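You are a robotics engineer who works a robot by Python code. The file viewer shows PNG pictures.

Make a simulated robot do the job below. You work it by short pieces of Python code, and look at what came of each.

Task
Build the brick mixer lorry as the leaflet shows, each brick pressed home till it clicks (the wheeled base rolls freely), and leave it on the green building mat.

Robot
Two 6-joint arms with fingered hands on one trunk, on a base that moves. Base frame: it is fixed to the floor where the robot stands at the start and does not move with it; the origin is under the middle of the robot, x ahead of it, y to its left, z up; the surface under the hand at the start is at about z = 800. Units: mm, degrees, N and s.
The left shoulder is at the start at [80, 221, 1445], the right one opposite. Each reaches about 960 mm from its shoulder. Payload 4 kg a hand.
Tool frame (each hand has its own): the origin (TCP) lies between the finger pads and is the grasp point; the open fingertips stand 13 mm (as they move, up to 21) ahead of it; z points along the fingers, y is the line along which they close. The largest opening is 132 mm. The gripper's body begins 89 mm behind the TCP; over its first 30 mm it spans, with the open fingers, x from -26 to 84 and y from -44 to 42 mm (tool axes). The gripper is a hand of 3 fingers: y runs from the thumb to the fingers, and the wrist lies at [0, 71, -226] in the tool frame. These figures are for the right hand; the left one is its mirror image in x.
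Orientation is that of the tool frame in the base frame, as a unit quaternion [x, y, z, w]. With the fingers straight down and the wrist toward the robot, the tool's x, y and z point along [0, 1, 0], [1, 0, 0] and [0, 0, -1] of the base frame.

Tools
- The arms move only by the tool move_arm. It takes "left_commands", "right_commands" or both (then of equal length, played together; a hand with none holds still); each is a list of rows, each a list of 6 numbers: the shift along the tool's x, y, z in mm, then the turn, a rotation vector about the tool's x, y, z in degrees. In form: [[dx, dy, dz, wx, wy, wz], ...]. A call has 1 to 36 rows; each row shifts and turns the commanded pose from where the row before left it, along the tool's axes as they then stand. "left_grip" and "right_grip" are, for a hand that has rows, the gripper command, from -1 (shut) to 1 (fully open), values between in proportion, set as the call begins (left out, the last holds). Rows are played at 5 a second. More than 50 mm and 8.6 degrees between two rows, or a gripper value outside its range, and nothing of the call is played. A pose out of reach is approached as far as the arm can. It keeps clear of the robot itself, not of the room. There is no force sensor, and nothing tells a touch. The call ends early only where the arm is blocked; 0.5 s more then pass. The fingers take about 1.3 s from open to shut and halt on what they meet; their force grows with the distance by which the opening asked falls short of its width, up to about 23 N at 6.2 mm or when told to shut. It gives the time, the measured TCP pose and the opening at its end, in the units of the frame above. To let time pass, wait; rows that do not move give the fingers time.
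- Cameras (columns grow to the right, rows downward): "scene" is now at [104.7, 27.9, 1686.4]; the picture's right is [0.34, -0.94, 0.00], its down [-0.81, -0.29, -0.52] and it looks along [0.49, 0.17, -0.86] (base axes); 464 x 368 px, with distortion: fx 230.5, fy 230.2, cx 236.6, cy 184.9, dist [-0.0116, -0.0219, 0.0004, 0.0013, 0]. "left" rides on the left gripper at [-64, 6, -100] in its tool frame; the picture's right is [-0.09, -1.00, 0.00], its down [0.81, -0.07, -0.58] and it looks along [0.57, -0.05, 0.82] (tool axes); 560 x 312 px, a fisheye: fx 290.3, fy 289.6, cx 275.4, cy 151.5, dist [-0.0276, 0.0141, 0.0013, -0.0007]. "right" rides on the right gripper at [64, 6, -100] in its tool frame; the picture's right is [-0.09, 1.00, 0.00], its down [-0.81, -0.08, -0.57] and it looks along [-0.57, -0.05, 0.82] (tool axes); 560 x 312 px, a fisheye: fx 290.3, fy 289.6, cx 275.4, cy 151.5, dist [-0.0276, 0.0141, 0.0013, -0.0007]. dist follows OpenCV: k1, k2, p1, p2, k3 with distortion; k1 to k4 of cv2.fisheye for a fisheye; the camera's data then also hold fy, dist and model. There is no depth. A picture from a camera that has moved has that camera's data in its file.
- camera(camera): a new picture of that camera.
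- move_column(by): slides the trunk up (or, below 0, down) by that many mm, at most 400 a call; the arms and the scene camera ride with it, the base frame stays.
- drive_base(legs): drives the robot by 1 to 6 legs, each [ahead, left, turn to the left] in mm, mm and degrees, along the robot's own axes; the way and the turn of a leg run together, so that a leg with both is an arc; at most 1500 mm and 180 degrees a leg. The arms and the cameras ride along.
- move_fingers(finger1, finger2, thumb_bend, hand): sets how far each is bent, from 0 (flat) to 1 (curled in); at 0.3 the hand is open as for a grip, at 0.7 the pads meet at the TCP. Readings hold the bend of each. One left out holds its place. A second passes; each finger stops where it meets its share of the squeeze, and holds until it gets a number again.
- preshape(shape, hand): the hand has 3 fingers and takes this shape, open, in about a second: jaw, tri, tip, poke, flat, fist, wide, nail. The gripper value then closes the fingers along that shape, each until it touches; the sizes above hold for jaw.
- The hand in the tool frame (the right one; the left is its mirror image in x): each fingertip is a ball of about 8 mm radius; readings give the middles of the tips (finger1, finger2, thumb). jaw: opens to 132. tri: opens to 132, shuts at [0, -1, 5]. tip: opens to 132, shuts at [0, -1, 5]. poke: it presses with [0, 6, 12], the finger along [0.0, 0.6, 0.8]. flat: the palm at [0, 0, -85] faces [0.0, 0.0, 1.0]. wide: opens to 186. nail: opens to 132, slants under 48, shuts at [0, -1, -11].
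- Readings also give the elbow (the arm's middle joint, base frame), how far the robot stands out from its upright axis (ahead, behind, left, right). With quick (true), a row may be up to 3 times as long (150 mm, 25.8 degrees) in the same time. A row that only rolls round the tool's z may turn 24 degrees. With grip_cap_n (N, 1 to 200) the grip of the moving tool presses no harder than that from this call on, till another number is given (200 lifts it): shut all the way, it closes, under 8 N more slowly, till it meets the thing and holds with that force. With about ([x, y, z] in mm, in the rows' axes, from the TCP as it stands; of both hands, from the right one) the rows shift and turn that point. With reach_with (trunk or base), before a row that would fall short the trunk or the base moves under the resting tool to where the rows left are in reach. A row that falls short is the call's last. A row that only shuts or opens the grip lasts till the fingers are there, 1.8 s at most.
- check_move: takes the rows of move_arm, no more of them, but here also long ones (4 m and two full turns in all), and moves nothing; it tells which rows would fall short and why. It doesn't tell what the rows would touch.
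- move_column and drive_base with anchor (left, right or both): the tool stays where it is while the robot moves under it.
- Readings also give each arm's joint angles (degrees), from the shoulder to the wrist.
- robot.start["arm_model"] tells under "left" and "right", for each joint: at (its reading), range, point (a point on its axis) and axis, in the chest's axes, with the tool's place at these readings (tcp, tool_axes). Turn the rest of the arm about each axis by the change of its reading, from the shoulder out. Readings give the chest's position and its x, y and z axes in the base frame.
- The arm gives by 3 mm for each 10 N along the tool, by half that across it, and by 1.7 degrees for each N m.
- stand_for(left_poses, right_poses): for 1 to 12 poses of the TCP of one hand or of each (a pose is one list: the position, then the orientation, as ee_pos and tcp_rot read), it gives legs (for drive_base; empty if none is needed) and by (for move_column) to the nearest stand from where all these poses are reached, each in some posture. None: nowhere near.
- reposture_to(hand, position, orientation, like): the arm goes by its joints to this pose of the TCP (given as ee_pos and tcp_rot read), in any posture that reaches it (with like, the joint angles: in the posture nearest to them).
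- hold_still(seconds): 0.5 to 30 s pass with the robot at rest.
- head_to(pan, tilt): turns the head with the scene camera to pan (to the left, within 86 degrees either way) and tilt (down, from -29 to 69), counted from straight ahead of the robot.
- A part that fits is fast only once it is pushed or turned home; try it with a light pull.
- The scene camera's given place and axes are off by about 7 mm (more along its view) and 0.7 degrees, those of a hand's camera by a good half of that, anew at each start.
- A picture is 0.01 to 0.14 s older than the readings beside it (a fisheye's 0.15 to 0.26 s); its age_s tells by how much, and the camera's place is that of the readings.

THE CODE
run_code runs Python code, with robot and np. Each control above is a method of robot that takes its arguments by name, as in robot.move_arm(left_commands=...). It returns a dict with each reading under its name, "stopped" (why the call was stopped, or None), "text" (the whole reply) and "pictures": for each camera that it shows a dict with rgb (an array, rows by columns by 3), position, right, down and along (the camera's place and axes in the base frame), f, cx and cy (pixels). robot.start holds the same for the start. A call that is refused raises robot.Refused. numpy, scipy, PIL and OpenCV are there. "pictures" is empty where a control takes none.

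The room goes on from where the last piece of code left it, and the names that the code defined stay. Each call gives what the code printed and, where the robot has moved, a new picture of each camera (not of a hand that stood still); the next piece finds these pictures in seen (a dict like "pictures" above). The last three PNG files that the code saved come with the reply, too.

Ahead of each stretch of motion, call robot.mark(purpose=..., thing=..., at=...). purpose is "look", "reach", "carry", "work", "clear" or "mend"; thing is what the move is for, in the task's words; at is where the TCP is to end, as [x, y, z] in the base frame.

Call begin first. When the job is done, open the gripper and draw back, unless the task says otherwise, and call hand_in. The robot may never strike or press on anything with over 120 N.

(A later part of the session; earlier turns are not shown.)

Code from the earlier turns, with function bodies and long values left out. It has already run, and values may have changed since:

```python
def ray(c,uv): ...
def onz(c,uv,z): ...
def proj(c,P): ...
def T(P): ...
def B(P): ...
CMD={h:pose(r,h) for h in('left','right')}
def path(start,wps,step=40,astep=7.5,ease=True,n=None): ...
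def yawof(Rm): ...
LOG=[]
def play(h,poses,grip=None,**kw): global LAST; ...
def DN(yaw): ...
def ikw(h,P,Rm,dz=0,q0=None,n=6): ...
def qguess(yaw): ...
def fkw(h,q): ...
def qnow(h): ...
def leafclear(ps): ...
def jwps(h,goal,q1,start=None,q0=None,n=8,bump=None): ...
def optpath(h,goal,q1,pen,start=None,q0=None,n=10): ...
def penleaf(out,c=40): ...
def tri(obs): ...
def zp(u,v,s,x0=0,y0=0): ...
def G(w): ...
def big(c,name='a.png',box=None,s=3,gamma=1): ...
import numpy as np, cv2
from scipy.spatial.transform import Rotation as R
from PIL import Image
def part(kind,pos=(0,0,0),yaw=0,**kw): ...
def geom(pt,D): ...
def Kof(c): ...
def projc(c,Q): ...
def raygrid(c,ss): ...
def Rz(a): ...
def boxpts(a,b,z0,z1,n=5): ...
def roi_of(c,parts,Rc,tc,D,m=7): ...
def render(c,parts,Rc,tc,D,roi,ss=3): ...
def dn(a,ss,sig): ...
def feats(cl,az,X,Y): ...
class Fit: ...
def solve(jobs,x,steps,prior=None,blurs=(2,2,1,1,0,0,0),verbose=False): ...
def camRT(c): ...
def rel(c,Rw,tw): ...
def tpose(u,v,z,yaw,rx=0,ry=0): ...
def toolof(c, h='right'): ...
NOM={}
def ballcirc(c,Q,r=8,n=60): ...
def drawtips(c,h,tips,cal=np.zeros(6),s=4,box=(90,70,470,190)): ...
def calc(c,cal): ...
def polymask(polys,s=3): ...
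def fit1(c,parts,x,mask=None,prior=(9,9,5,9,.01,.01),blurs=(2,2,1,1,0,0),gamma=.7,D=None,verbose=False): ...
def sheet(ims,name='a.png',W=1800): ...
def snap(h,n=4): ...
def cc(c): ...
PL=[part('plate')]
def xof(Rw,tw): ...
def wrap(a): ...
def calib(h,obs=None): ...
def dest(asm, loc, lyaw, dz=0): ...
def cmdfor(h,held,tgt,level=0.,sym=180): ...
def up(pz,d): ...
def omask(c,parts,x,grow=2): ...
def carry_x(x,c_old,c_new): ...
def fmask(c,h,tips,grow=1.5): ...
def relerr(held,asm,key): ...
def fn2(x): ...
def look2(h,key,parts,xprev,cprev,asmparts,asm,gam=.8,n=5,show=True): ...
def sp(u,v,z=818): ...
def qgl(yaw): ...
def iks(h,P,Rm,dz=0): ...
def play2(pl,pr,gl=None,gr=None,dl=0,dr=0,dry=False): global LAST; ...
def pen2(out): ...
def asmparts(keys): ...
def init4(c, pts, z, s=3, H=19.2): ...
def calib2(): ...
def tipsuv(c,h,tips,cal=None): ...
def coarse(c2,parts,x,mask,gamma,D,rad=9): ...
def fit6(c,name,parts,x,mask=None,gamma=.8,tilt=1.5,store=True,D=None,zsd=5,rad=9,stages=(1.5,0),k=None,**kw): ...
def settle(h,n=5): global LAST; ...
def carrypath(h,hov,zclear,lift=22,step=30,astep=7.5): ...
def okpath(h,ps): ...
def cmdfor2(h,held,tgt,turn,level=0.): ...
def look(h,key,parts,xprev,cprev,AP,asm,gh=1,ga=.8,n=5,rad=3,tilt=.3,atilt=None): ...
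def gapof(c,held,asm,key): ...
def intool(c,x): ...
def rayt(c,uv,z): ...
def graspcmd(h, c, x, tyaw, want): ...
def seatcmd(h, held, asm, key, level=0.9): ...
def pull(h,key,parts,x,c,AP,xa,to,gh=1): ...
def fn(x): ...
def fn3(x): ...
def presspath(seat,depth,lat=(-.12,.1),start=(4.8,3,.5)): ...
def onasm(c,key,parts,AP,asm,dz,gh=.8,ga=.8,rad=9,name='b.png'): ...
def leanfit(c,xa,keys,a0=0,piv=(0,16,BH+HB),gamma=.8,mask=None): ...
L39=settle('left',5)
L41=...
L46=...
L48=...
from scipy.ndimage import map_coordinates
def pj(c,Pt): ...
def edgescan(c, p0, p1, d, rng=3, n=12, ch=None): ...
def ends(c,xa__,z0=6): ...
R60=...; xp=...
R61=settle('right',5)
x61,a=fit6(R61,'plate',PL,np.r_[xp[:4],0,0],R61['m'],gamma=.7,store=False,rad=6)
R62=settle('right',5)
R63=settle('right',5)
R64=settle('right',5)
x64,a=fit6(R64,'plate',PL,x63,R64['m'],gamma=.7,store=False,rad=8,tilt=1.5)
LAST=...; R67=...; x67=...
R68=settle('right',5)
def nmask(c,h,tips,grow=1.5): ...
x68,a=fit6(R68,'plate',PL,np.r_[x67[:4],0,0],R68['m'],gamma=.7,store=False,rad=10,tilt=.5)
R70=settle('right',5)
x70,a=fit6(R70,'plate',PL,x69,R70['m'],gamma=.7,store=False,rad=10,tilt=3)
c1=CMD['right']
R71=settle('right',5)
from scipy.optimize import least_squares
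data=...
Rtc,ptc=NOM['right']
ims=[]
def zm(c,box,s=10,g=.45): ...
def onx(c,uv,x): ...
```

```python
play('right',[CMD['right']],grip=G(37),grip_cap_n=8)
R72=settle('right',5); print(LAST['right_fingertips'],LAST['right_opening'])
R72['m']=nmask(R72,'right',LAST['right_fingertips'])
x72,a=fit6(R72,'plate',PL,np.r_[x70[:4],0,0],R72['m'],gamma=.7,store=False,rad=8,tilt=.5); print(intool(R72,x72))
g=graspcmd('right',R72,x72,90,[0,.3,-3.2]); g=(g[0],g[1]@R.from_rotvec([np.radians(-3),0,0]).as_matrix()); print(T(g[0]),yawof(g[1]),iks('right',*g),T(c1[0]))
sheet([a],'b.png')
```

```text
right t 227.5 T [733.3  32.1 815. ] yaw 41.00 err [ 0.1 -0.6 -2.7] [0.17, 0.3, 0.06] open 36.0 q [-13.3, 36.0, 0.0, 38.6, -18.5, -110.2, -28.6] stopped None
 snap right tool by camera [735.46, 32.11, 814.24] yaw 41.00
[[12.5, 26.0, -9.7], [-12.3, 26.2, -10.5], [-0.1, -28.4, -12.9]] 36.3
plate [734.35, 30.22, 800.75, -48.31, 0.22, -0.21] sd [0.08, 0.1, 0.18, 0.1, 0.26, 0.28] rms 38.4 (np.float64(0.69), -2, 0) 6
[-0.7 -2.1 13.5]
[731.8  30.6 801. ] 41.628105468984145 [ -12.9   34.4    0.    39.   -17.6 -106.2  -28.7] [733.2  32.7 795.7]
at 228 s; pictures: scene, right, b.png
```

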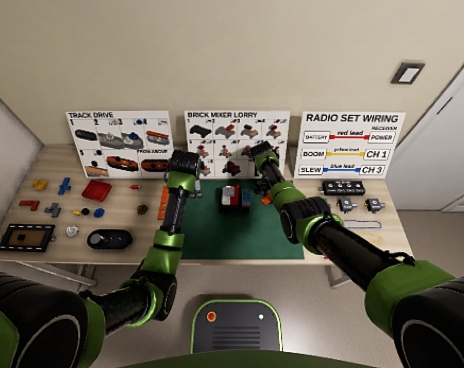

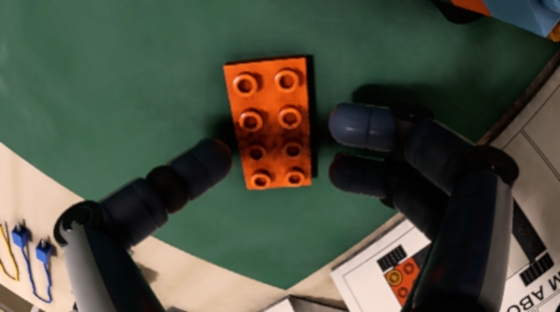

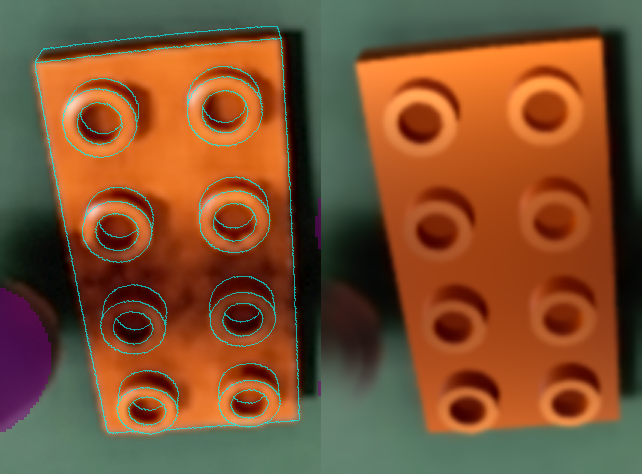

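```python
g=graspcmd('right',R72,x72,90,[0,-.8,-5.0]); g=(g[0],g[1]@R.from_rotvec([np.radians(-3),0,0]).as_matrix())
play('right',[up(g,11),up(g,4),up(g,1),g])
R73=settle('right',4); print(LAST['right_fingertips'],LAST['right_opening'],LAST['chest axes'][2])
R73['m']=nmask(R73,'right',LAST['right_fingertips'])
x73,a=fit6(R73,'plate',PL,x72,R73['m'],gamma=.7,store=False,rad=8,tilt=.5); print(intool(R73,x73))
def heights(c,x):
    P,Rt=toolof(c,'right'); Rh,th=tpose(*x)
    for t in LAST['right_fingertips']: print('  tip in plate axes',np.round(Rh.T@(P+Rt@np.array(t)-th),1))
heights(R73,x73)
play('right',[up(g,-1),up(g,-2),up(g,-3),up(g,-3)],grip=-1)
R74=settle('right',5); print(LAST['right_fingertips'],LAST['right_opening'],LAST['chest axes'][2])
R74['m']=nmask(R74,'right',LAST['right_fingertips'])
x74,a=fit6(R74,'plate',PL,x73,R74['m'],gamma=.7,store=False,rad=8,tilt=2); print(intool(R74,x74)); heights(R74,x74)
sheet([a],'b.png'); big(R74,'a.png',s=2.5,gamma=.6)
```

```text
right t 229.1 T [733.   29.3 800.4] yaw 41.46 err [ 0.3 -2.1  1.2] [0.09, 0.56, -0.15] open 37.7 q [-12.5, 34.6, 0.0, 38.9, -17.6, -106.6, -29.2] stopped None
 snap right tool by camera [735.6, 29.91, 800.25] yaw 41.38
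[[12.5, 26.0, -9.7], [-12.3, 26.2, -10.5], [0.5, -27.6, -12.8]] 37.5 [0.0014, 0.0004, 1.0]
plate [735.35, 30.88, 800.75, -48.31, 0.14, -0.16] sd [0.07, 0.08, 0.14, 0.09, 0.22, 0.24] rms 37.9 (np.float64(0.74), 3, 0) 5
[ 0.9  0.5 -0.5]
  tip in plate axes [-11.4  25.2  10.3]
  tip in plate axes [13.4 25.2 11. ]
  tip in plate axes [  0.3 -28.6  11.2]
right t 231.0 T [732.9  29.4 798.3] yaw 41.36 err [ 0.3 -2.   2.1] [-0.11, 0.67, -0.26] open 28.8 q [-12.5, 34.9, 0.0, 38.1, -17.6, -106.1, -28.9] stopped None
 snap right tool by camera [734.34, 30.99, 799.08] yaw 41.49
[[12.6, 18.8, -11.3], [-11.5, 18.9, -11.1], [0.1, -23.3, -13.3]] 28.9 [0.0011, 0.0004, 1.0]
plate [732.72, 30.73, 801.09, -48.42, 0.37, -0.37] sd [0.08, 0.1, 0.15, 0.11, 0.28, 0.3] rms 38.7 (np.float64(0.62), -6, -3) 3
[ 0.9 -1.3 -2.1]
  tip in plate axes [-11.6  19.7  10.1]
  tip in plate axes [12.5 19.8  9.7]
  tip in plate axes [  0.8 -22.4  10.4]
at 232 s; pictures: scene, right, b.png, a.png
```

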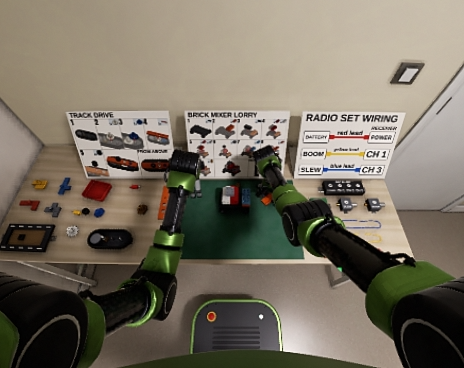

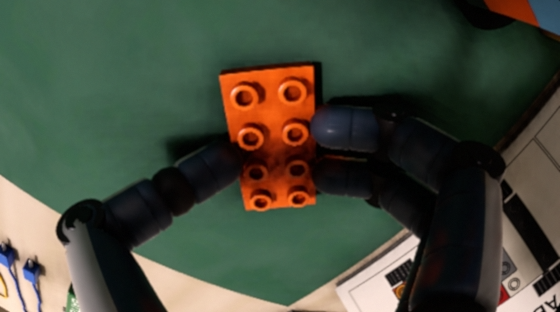

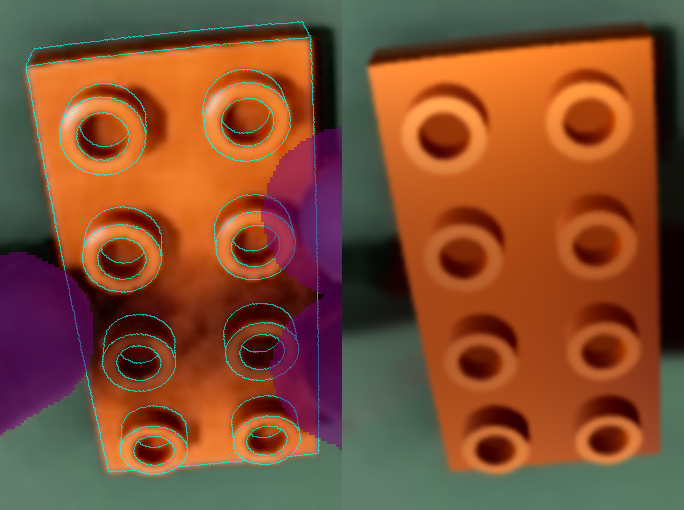

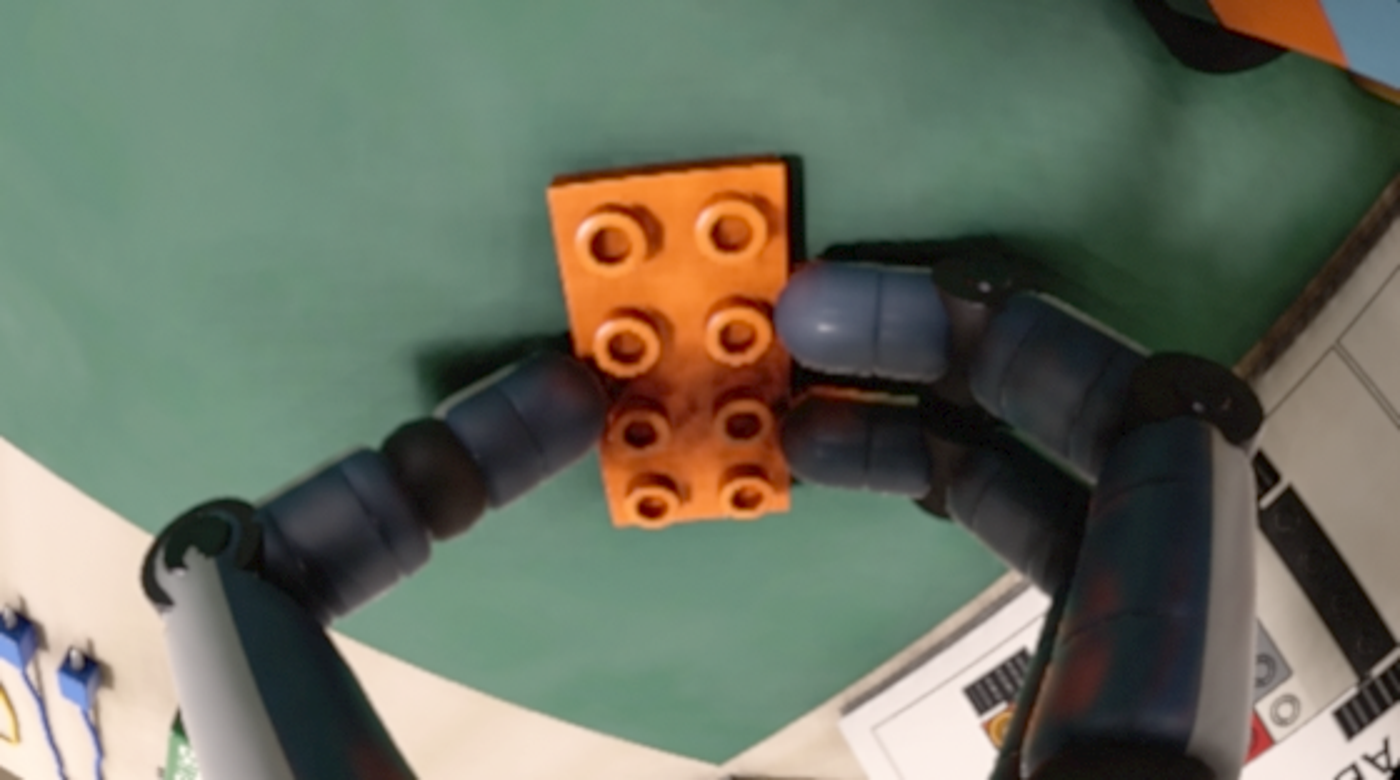

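```python
g2=(CMD['right'][0]+[0,0,-2.0],CMD['right'][1]@R.from_rotvec([np.radians(1.5),0,0]).as_matrix())
play('right',[g2])
R75=settle('right',5); print(LAST['right_fingertips'],LAST['right_opening'],LAST['chest axes'][2])
R75['m']=nmask(R75,'right',LAST['right_fingertips'])
x75,a=fit6(R75,'plate',PL,x74,R75['m'],gamma=.7,store=False,rad=8,tilt=2); print(intool(R75,x75)); heights(R75,x75)
sheet([a],'b.png'); big(R75,'a.png',s=2.5,gamma=.6)
```

```text
right t 232.2 T [733.1  29.4 797.8] yaw 41.36 err [ 0.4 -2.   3.6] [-0.01, 0.31, -0.26] open 28.7 q [-12.8, 36.9, 0.0, 34.1, -17.9, -105.4, -28.1] stopped None
 snap right tool by camera [734.19, 29.19, 799.0] yaw 41.39
[[12.6, 18.8, -11.3], [-11.5, 18.9, -11.1], [0.1, -23.3, -13.3]] 28.7 [0.0006, 0.0003, 1.0]
plate [732.43, 28.83, 801.38, -48.46, 0.04, -0.35] sd [0.07, 0.09, 0.14, 0.1, 0.26, 0.27] rms 38.6 (np.float64(0.69), -4, 4) 3
[ 0.9 -1.5 -2.4]
  tip in plate axes [-11.6  20.2   9.3]
  tip in plate axes [12.5 20.2  9. ]
  tip in plate axes [  0.8 -22.   10.5]
at 233 s; pictures: scene, b.png, a.png
```

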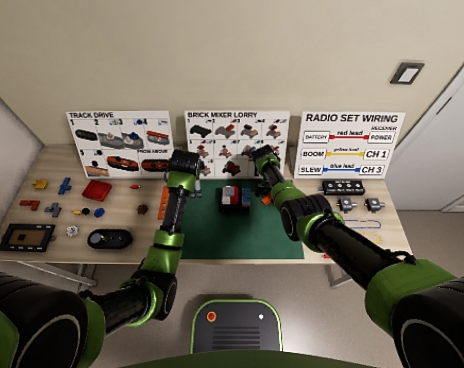

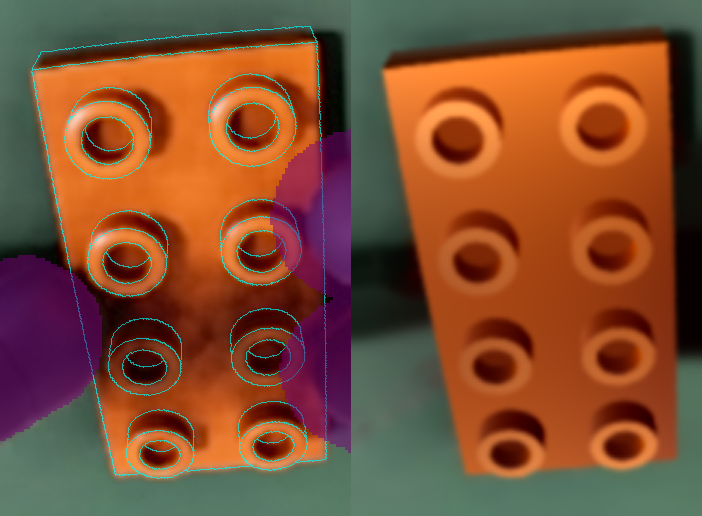

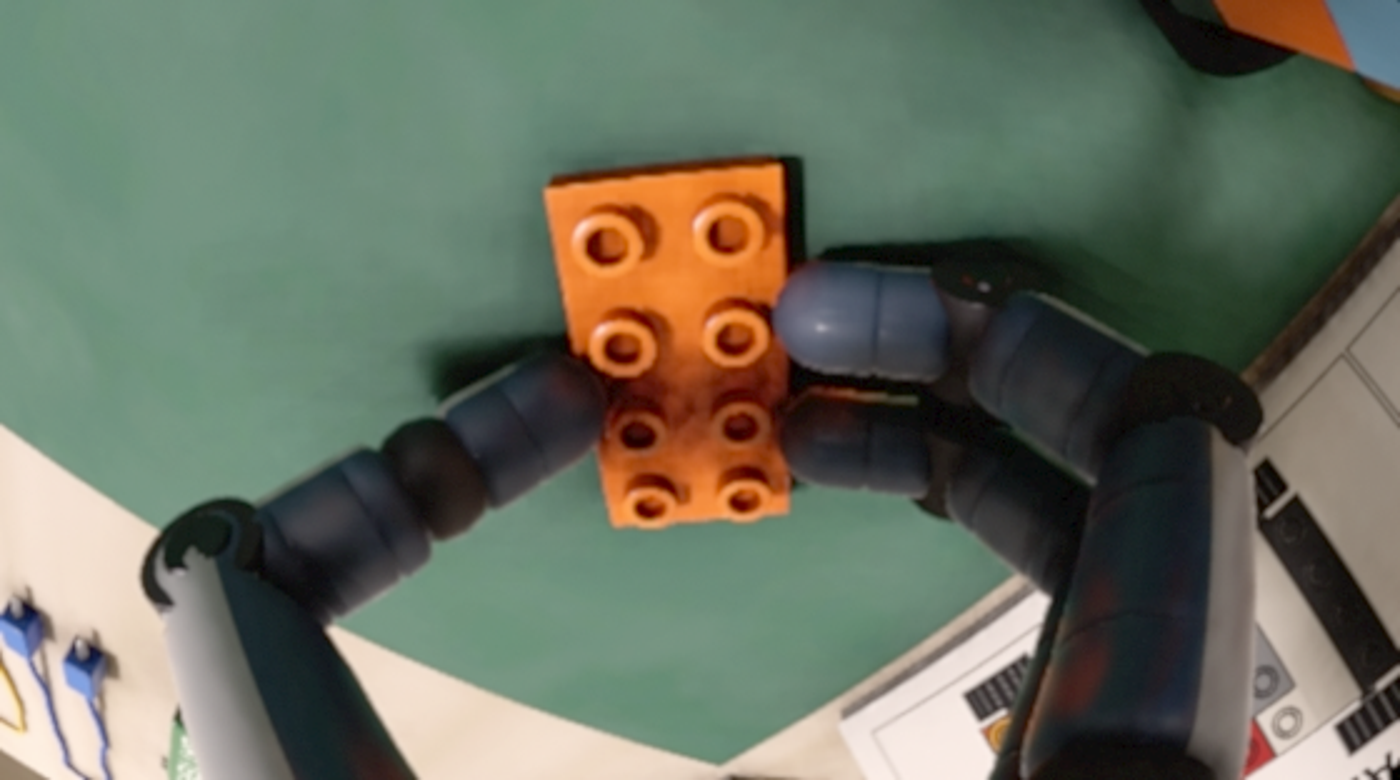

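```python
c1=CMD['right']; play('right',[up(c1,z) for z in (2,4,6,8,10)])
R76=settle('right',5); print(LAST['right_fingertips'],LAST['right_opening'],LAST['chest axes'][2])
R76['m']=nmask(R76,'right',LAST['right_fingertips'])
x76,a=fit6(R76,'plate',PL,x75,R76['m'],gamma=.7,store=False,rad=10,tilt=2); print(intool(R76,x76)); heights(R76,x76)
sheet([a],'b.png'); big(R76,'a.png',s=2.5,gamma=.6)
```

```text
right t 234.3 T [733.8  29.3 803.4] yaw 41.36 err [ 1.1 -2.1 -0.8] [0.19, 0.2, -0.26] open 25.1 q [-12.8, 35.5, 0.0, 37.6, -18.0, -107.3, -28.8] stopped None
 snap right tool by camera [734.7, 28.82, 803.31] yaw 41.29
[[12.0, 17.9, -10.8], [-12.7, 18.6, -10.5], [0.3, -21.1, -14.1]] 23.7 [0.0027, 0.0006, 1.0]
plate [732.35, 28.55, 801.78, -48.68, 1.44, -1.5] sd [0.08, 0.11, 0.17, 0.11, 0.28, 0.31] rms 39.2 (np.float64(0.68), -1, 1) 4
[ 1.3 -2.   1.5]
  tip in plate axes [-10.6  20.   12.1]
  tip in plate axes [14.1 20.7 11.7]
  tip in plate axes [  1.  -18.9  15.8]
at 235 s; pictures: scene, right, b.png, a.png
```

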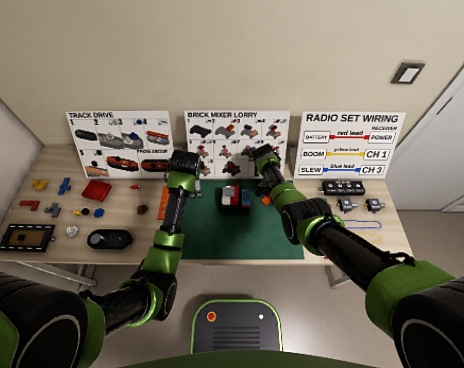

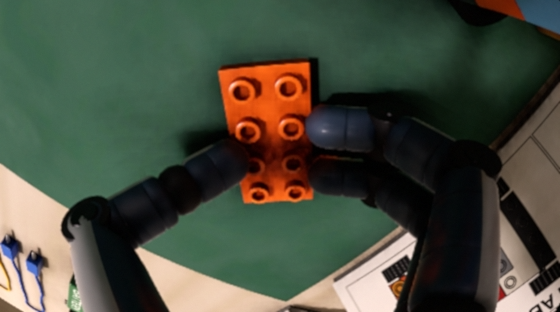

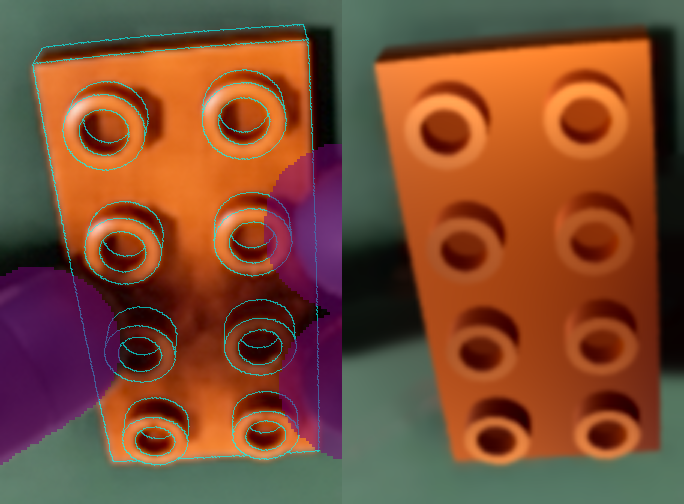

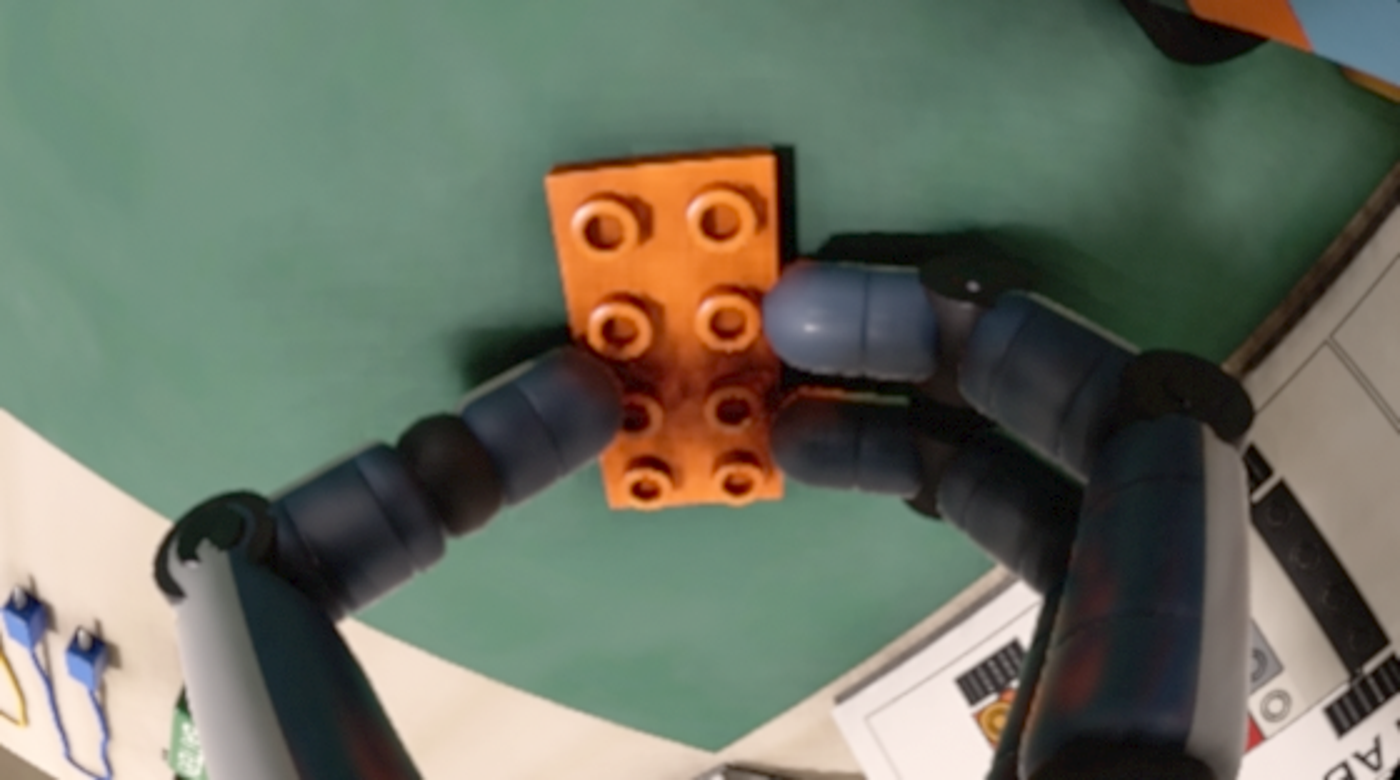

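```python
for nm,c,uv in (('far right',R67,(707,687)),('far right',R68,(718,760)),('far right',R60,(183,272)),('far right',R61,(90,353)),('near left',L39,(1061,103)),('near left',L41,(1159,168)),('far left',L39,(729,772)),('near right',L46,(189,352)),('near right',L48,(131,516))):
    print(nm,np.round(T(onz(cc(c),[zp(*uv,2.5)],801.5))[0],1))
for nm,c,uvs in (('table edge',L39,[(900,42),(1150,115),(1300,175)]),('table edge',L46,[(160,200),(158,350)]),('mat near',L46,[(205,100),(192,250)]),('mat right',L46,[(450,452),(800,565)])):
    print(nm,np.round(T(onz(cc(c),[zp(*uv,2.5) for uv in uvs],800.5)),1).tolist())
cand=[]
for i,r in enumerate(LOG):
    for h,c in r['pictures'].items():
        if h=='scene': continue
        p=T(c['position']); best=0
        for E,n_ in [((u,-62),(0,-1)) for u in range(500,820,20)]+[((490,v),(-1,0)) for v in range(-50,380,20)]+[((u,390),(0,1)) for u in range(500,820,20)]:
            if (p[:2]-E)@n_<=0: continue
            Q=B([[*E,802],[*E,800]])
            if (Q[0]-c['position'])@c['along']<20: continue
            uv=proj(c,Q); t_=proj(c,B([[E[0]+n_[1],E[1]+n_[0],802]]))[0]-uv[0]; t_/=np.linalg.norm(t_)
            if 5<uv[0,0]<555 and 5<uv[0,1]<307:
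                w=abs(np.cross(t_,uv[1]-uv[0]))
                if w>best: best=w; bb=(E,uv[0].round())
        if best>0: cand.append((round(float(best),2),i,h,np.round(p).tolist(),bb))
cand.sort(key=lambda t:-t[0]); print(*cand[:8],sep='\n')
```

```text
far right [828.9 -84.5 801.5]
far right [830.3 -84.  801.5]
far right [828.6 -83.7 801.5]
far right [829.8 -85.4 801.5]
near left [473.3 421.7 801.5]
near left [474.6 422.3 801.5]
far left [821.3 417.5 801.5]
near right [471.8 -87.2 801.5]
near right [ 468.9 -124.9  801.5]
table edge [[471.8, 377.0, 800.5], [467.1, 450.2, 800.5], [462.4, 517.1, 800.5]]
table edge [[458.3, -35.7, 800.5], [457.4, -93.0, 800.5]]
mat near [[471.5, -0.8, 800.5], [471.8, -48.6, 800.5]]
mat right [[568.1, -88.3, 800.5], [694.1, -90.5, 800.5]]
at 235 s; pictures: none, as the robot has not moved
```

```python
cand=[]
pics={k:v for k,v in globals().items() if isinstance(v,dict) and 'rgb' in v and v['rgb'].shape[1]==560}
pics['start_l']=robot.start['pictures']['left']; pics['start_r']=robot.start['pictures']['right']
for k,c in pics.items():
    p=T(c['position']); best=0
    for E,n_ in [((u,-86),(0,-1)) for u in range(480,820,20)]+[((472,v),(-1,0)) for v in range(-70,410,20)]+[((u,420),(0,1)) for u in range(480,820,20)]:
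        if (p[:2]-E)@n_<=0: continue
        Q=B([[*E,802],[*E,800]])
        if (Q[0]-c['position'])@c['along']<20: continue
        uv=proj(c,Q); t_=proj(c,B([[E[0]+n_[1],E[1]+n_[0],802]]))[0]-uv[0]; t_/=np.linalg.norm(t_)
        if 5<uv[0,0]<555 and 5<uv[0,1]<307:
            w=abs(t_[0]*(uv[1]-uv[0])[1]-t_[1]*(uv[1]-uv[0])[0])
            if w>best: best=w; bb=(E,uv[0].round())
    if best>0: cand.append((round(float(best),2),k,np.round(p).tolist(),bb))
cand.sort(key=lambda t:-t[0]); print(len(pics),*cand[:8],sep='\n')
ims=[]
for w,k,p,bb in cand[:3]:
    u,v=bb[1].astype(int); ims.append(zm(pics[k],(max(u-25,0),max(v-20,0),min(u+25,560),min(v+20,312)),12,1))
ims.append(zm(R68,(255,270,345,312),10,1)); ims.append(zm(R61,(10,100,100,200),8,1)); ims.append(zm(L48,(20,150,110,240),8,.7))
sheet(ims,'a.png')
```

```text
104
(0.48, 'L41', [459.0, 322.0, 925.0], ((472, 330), array([289.,   9.])))
(0.47, 'L40', [459.0, 322.0, 925.0], ((472, 330), array([289.,   8.])))
(0.33, 'L14', [668.0, 440.0, 989.0], ((680, 420), array([275.,  11.])))
(0.24, 'L39', [460.0, 325.0, 966.0], ((472, 350), array([316.,   6.])))
at 235 s; pictures: a.png
```

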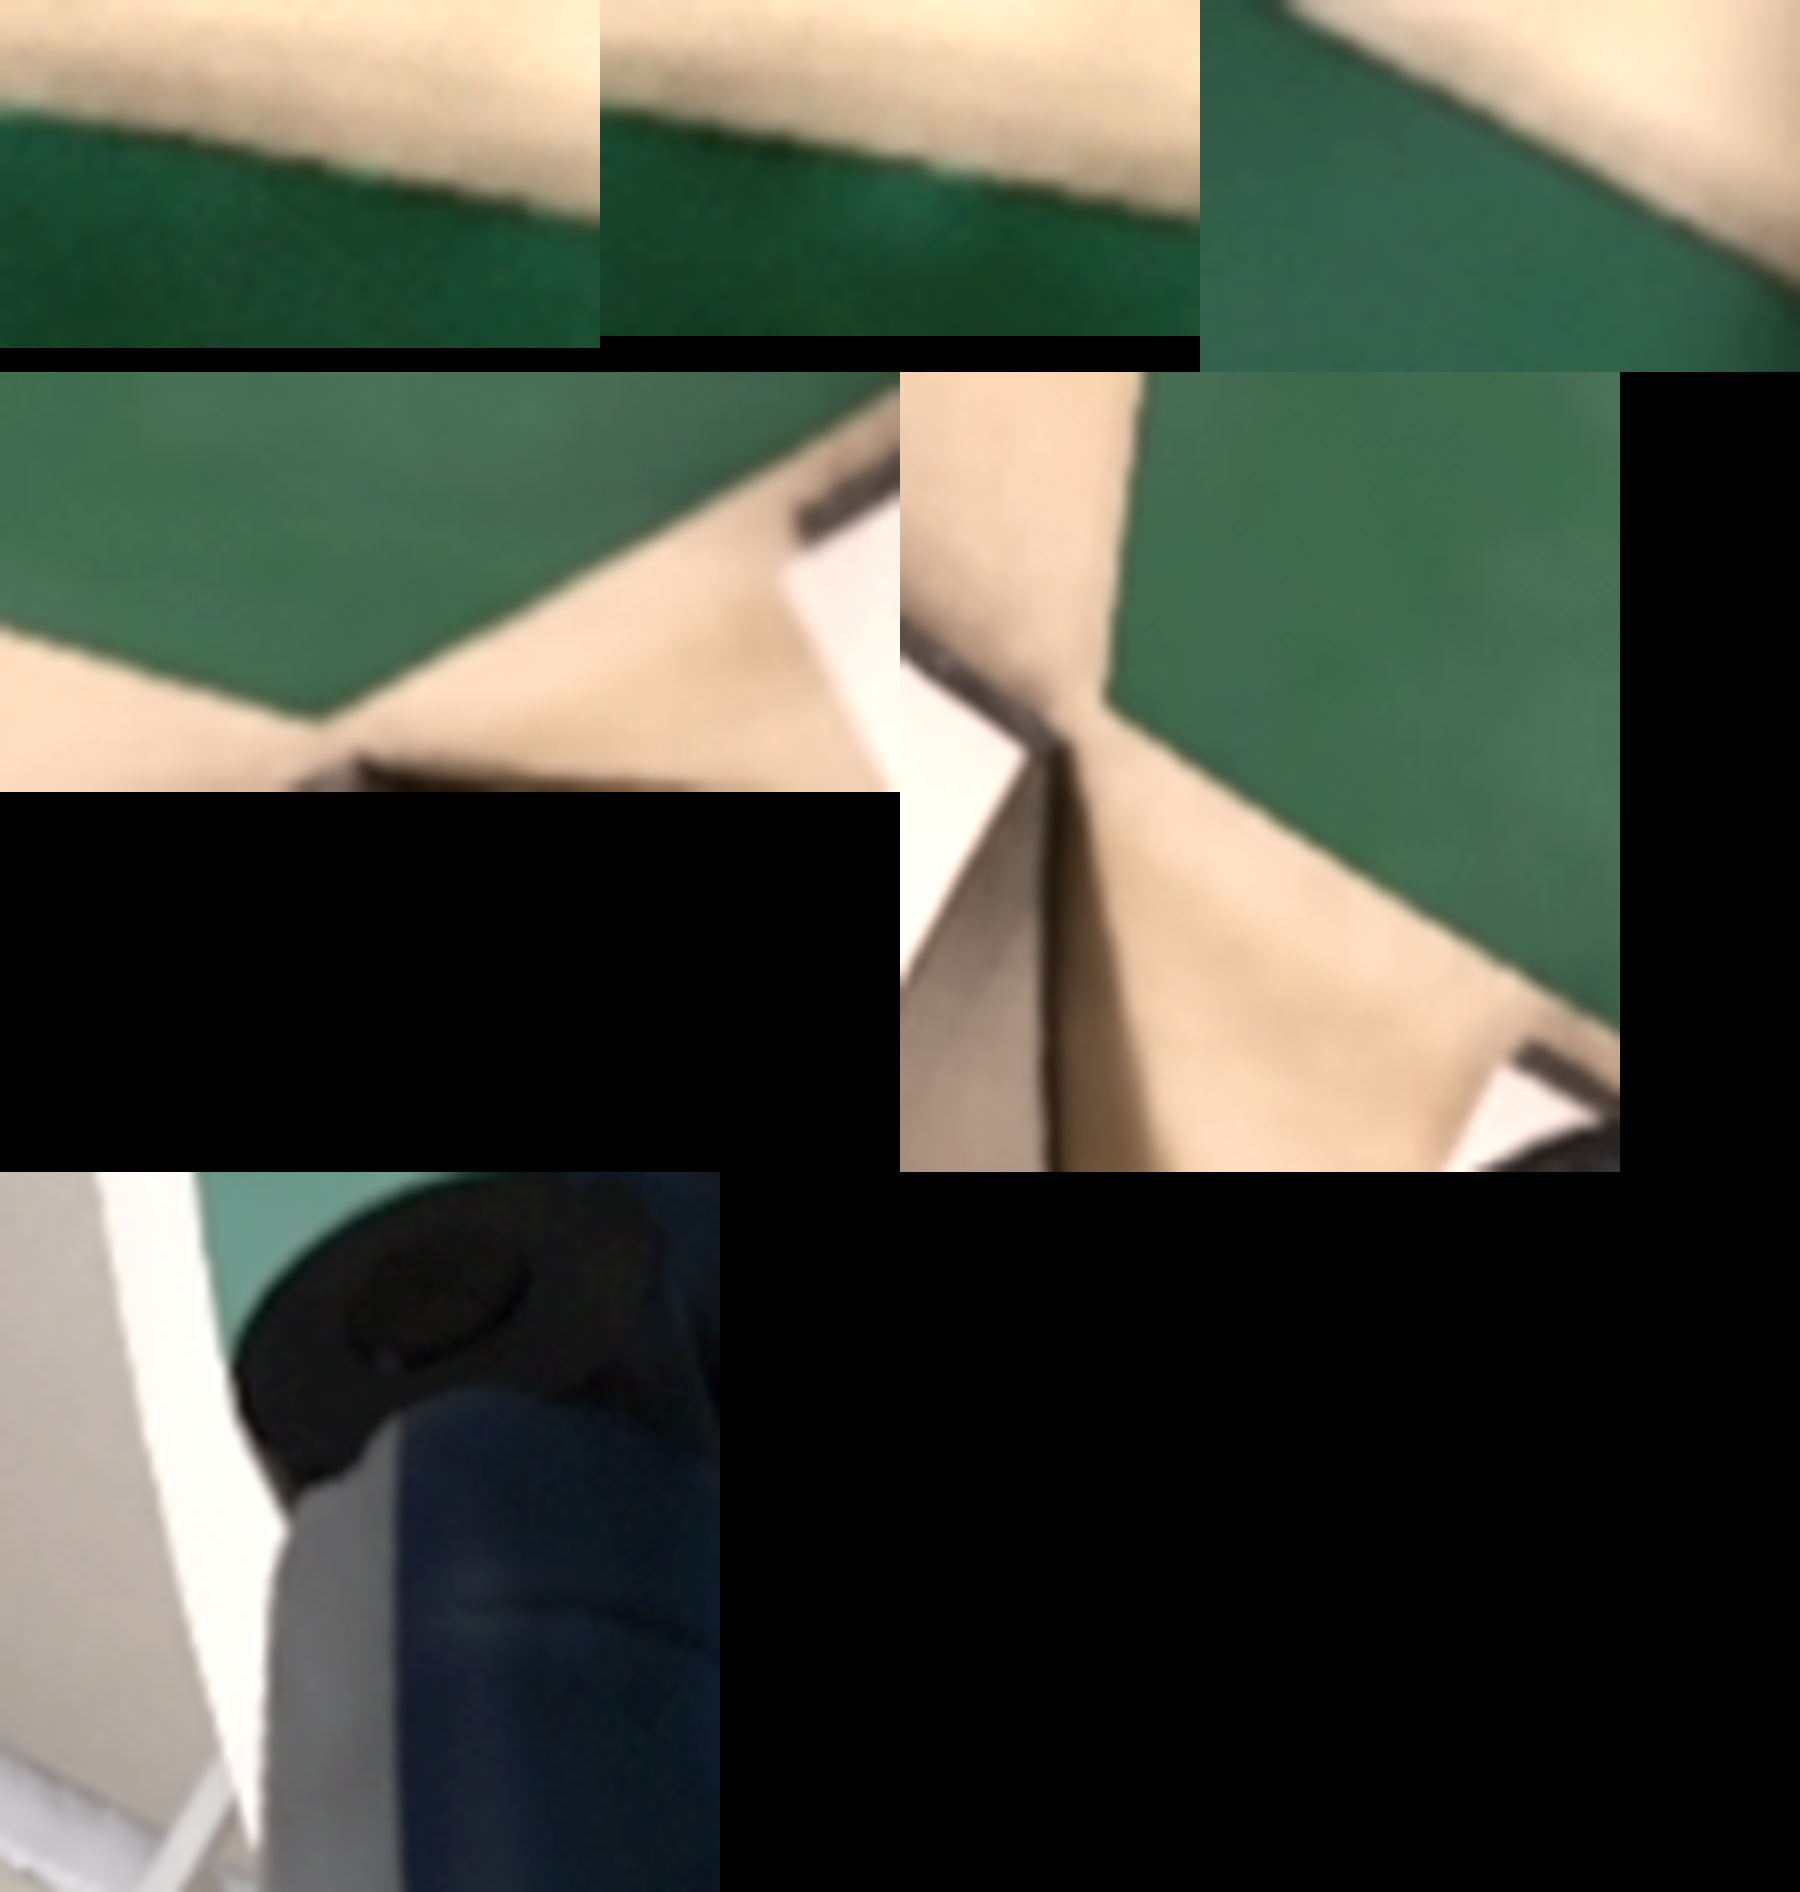

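```python
for P_,yw in (([732.4,28.5,815],131.5),([732.4,28.5,835],90),([732.4,28.5,835],60),([600,-25,815],133),([480.5,-78.5,813],135),([480.5,-78.5,860],135),([600,20,905],160),([708,130,895],180)):
    q=iks('right',B(P_),DN(yw)); print(P_,yw,None if q is None else np.round(q))
print(T(CMD['right'][0]))
s=robot.camera(camera='scene')['pictures']['scene']; big(s,'a.png',box=(200,150,400,300),s=7,gamma=.8)
```

```text
[732.4, 28.5, 815] 131.5 [ -17.   16.    0.   70.  -38.  -71. -107.]
[732.4, 28.5, 835] 90 [-17.  24.   0.  61. -38. -97. -74.]
[732.4, 28.5, 835] 60 [ -15.   31.    0.   50.  -29. -109.  -48.]
[600, -25, 815] 133 [ -14.   -7.    0.   98.  -36.  -73. -113.]
[480.5, -78.5, 813] 135 [  -8.  -27.    0.  113.  -35.  -64. -118.]
[480.5, -78.5, 860] 135 [  -8.  -28.    0.  121.  -33.  -70. -123.]
[600, 20, 905] 160 [ -18.   -9.    0.  114.  -24.  -74. -142.]
[708, 130, 895] 180 [ -24.   11.    0.   91.  -17.  -65. -153.]
[732.7  31.4 804.2]
at 235 s; pictures: a.png
```

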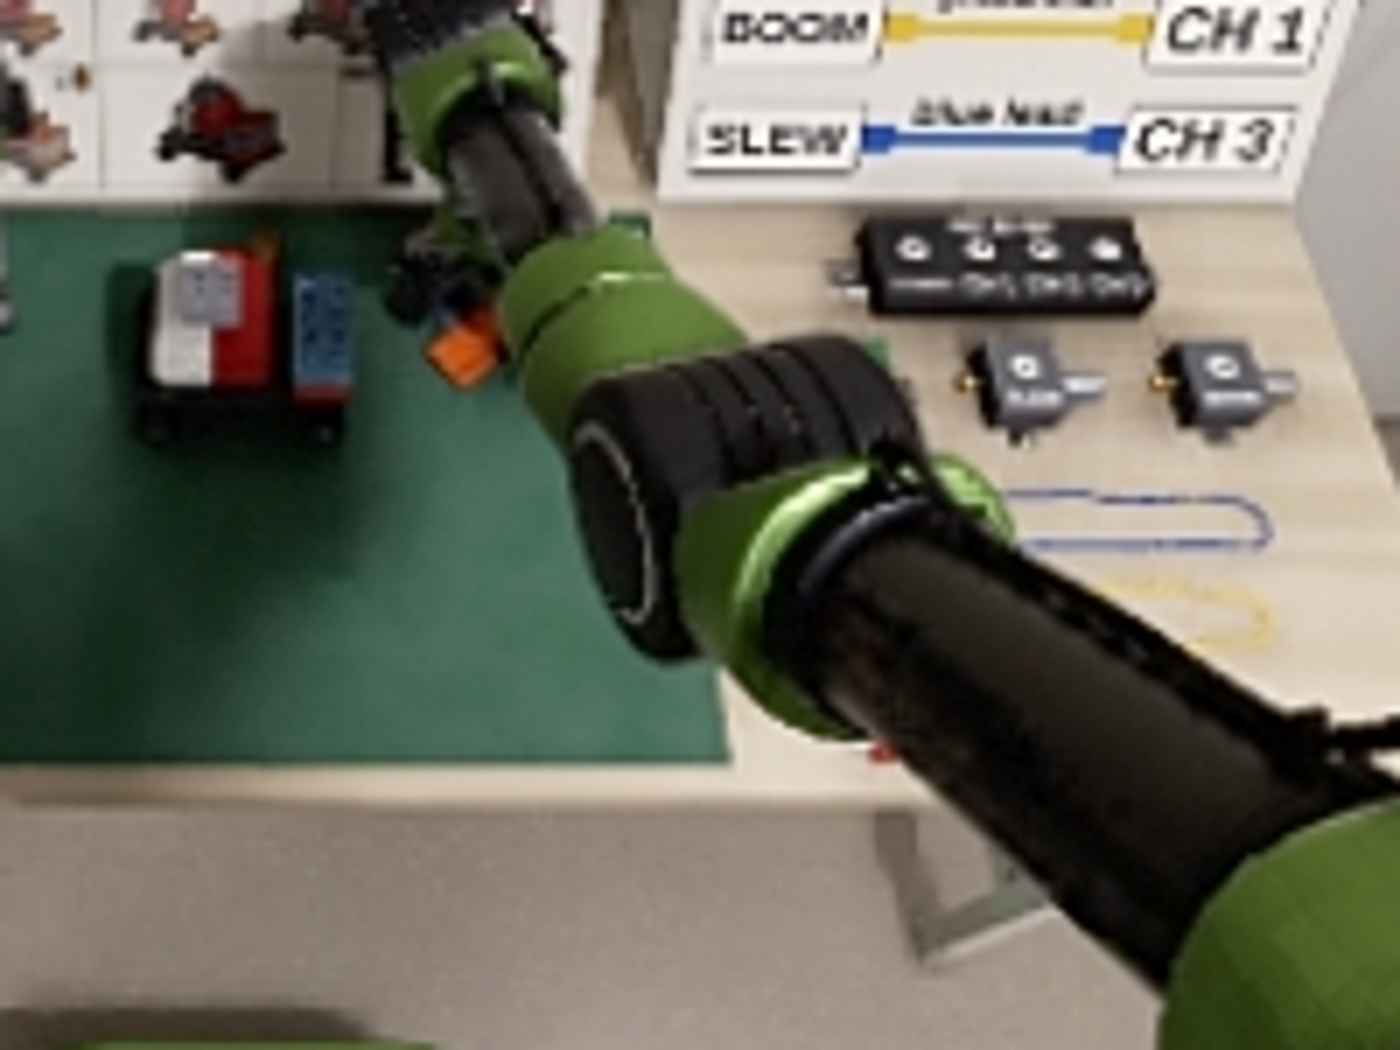

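```python
p0=B([732.6,30.3,836])
robot.mark(purpose='mend',thing='orange 2x4 plate',at=B([732.6,30,816]).tolist())
ps=path(CMD['right'],[up(CMD['right'],1.5),up(CMD['right'],14),(p0,DN(52))],step=14,astep=8,ease=False)
ps2=path((p0,DN(52)),[(p0+[0,0,1],DN(60)),(p0,DN(118)),(B([732.3,28.5,828]),DN(131.5))],step=14,astep=8)
if okpath('right',ps) and okpath('right',ps2):
    play('right',[CMD['right']]+ps,grip=G(44),grip_cap_n=200)
    LAST=robot.preshape(shape='jaw',hand='right')
    play('right',ps2,grip=G(73))
    R77=settle('right',5); print(LAST['right_fingertips'],LAST['right_opening'])
    x77,a=fit6(R77,'plate',PL,[732.4,28.5,801,-48.5],R77['m'],gamma=.7,store=False,rad=12,tilt=.5); print(intool(R77,x77))
    sheet([a],'b.png')
```

```text
3 rows; bad [] J6 min -112.0 J7 max 40.0
12 rows; bad [] J6 min -111.0 J7 max 109.0
right t 237.0 T [733.5  28.5 834.5] yaw 51.88 err [ 0.9 -1.8 -1.5] [0.24, 0.27, -0.12] open 43.7 q [-13.9, 31.7, 0.0, 49.5, -25.0, -112.6, -41.3] stopped None
right t 241.1 T [733.9  26.3 827.2] yaw 131.34 err [ 1.6 -2.2 -0.8] [0.41, 0.23, -0.16] open 72.6 q [-16.1, 14.7, 0.0, 74.3, -37.0, -73.3, -109.2] stopped None
 snap right tool by camera [733.71, 27.45, 826.58] yaw 131.28
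[[12.3, 43.7, 4.3], [-11.6, 43.6, 4.7], [0.5, -45.8, 3.8]] 72.6
plate [730.83, 31.1, 801.74, -48.57, 0.22, -0.49] sd [0.04, 0.04, 0.08, 0.09, 0.17, 0.17] rms 17.8 (np.float64(0.79), 7, 1) 3
[-0.2  4.4 24.9]
at 242 s; pictures: scene, right, b.png
```

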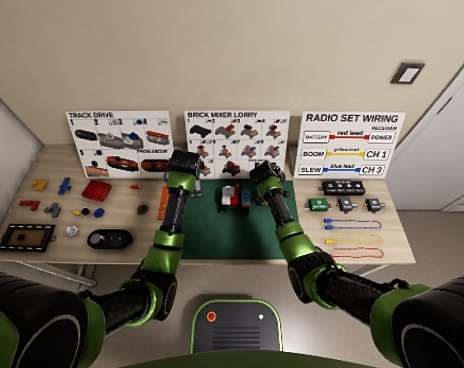

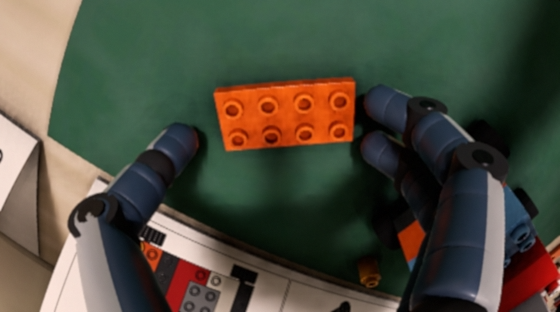

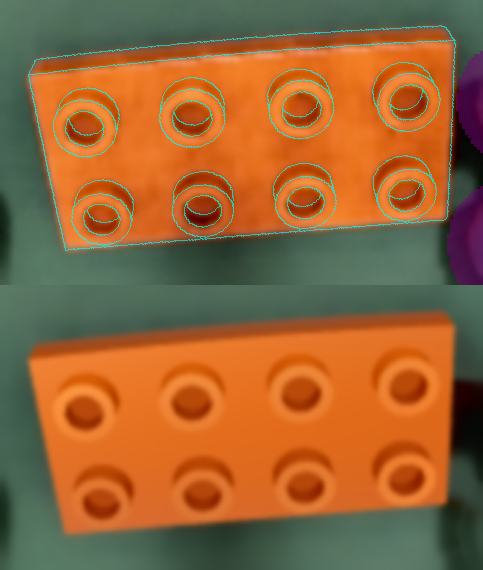

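```python
g=graspcmd('right',R77,x77,180,[-.3,.2,13.0]); g=(g[0],g[1]@R.from_rotvec([np.radians(-.2),0,0]).as_matrix()); print(T(g[0]))
play('right',[up(g,8),up(g,2.5),g])
play('right',[g],grip=-1,grip_cap_n=7)
R78=settle('right',4); print(LAST['right_fingertips'],LAST['right_opening'],LAST['chest axes'][2])
x78,a=fit6(R78,'plate',PL,x77,R78['m'],gamma=.7,store=False,rad=8,tilt=1); print(intool(R78,x78)); heights(R78,x78)
d=np.array([503,-60])-x78[:2]
tgt=(g[0]+B([d[0],d[1],0]),R.from_rotvec([0,0,np.radians(3.5)]).as_matrix()@g[1])
robot.mark(purpose='mend',thing='orange 2x4 plate',at=tgt[0].tolist())
ps=path(g,[tgt],step=22); ps=[(g[0]+(ps[0][0]-g[0])*.35,g[1])]+ps
play('right',ps)
R79=settle('right',5); print(LAST['right_fingertips'],LAST['right_opening'],LAST['chest axes'][2])
x79,a=fit6(R79,'plate',PL,carry_x(x78,R78,R79),R79['m'],gamma=.7,store=False,rad=12,tilt=1); print(intool(R79,x79)); heights(R79,x79)
sheet([a],'b.png'); big(R79,'a.png',s=2.5,gamma=.7)
```

```text
[729.3  31.8 816.2]
right t 242.6 T [730.9  30.5 815.1] yaw 131.24 err [ 1.6 -1.3 -1.1] [0.04, 0.04, -0.41] open 72.6 q [-16.8, 14.7, 0.0, 72.4, -37.7, -72.3, -107.4] stopped None
right t 243.4 T [731.4  30.6 815.3] yaw 131.34 err [ 2.1 -1.2 -0.9] [0.04, 0.04, -0.31] open 60.3 q [-16.8, 14.8, 0.0, 72.4, -37.7, -72.3, -107.4] stopped None
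 snap right tool by camera [730.15, 30.7, 816.02] yaw 131.28
[[12.1, 36.3, 4.9], [-11.9, 35.6, 4.9], [-0.4, -39.1, 3.5]] 57.7 [0.002, 0.0005, 1.0]
plate [730.58, 30.41, 800.93, -48.67, 0.03, -0.72] sd [0.06, 0.04, 0.1, 0.11, 0.19, 0.19] rms 22.5 (np.float64(0.8), -1, -2) 5
[-0.1 -0.6 15.1]
  tip in plate axes [-36.8 -12.1  10.8]
  tip in plate axes [-36.   11.9  10.6]
  tip in plate axes [38.7  0.4 11.1]
right t 247.4 T [502.2 -59.  816.1] yaw 134.82 err [ 0.5 -0.4 -0.1] [0.19, -0.04, -0.32] open 0.1 q [-10.9, -23.5, 0.0, 111.7, -34.8, -67.4, -116.2] stopped None
 snap right tool by camera [502.61, -58.76, 815.41] yaw 134.92
[[12.3, 1.6, 4.5], [-11.6, 1.3, 3.7], [0.3, -5.7, 2.8]] 0.1 [0.0015, 0.0001, 1.0]
plate [505.85, -53.18, 800.39, -45.0, 0.92, -1.18] sd [0.11, 0.09, 0.32, 0.37, 0.82, 0.81] rms 13.4 (np.float64(0.15), 11, 11) 14
[-6.1  1.5 15.1]
  tip in plate axes [  0.  -18.2  10.9]
  tip in plate axes [ 0.4  5.7 11.2]
  tip in plate axes [ 7.4 -6.2 12.3]
at 248 s; pictures: scene, right, b.png, a.png
```

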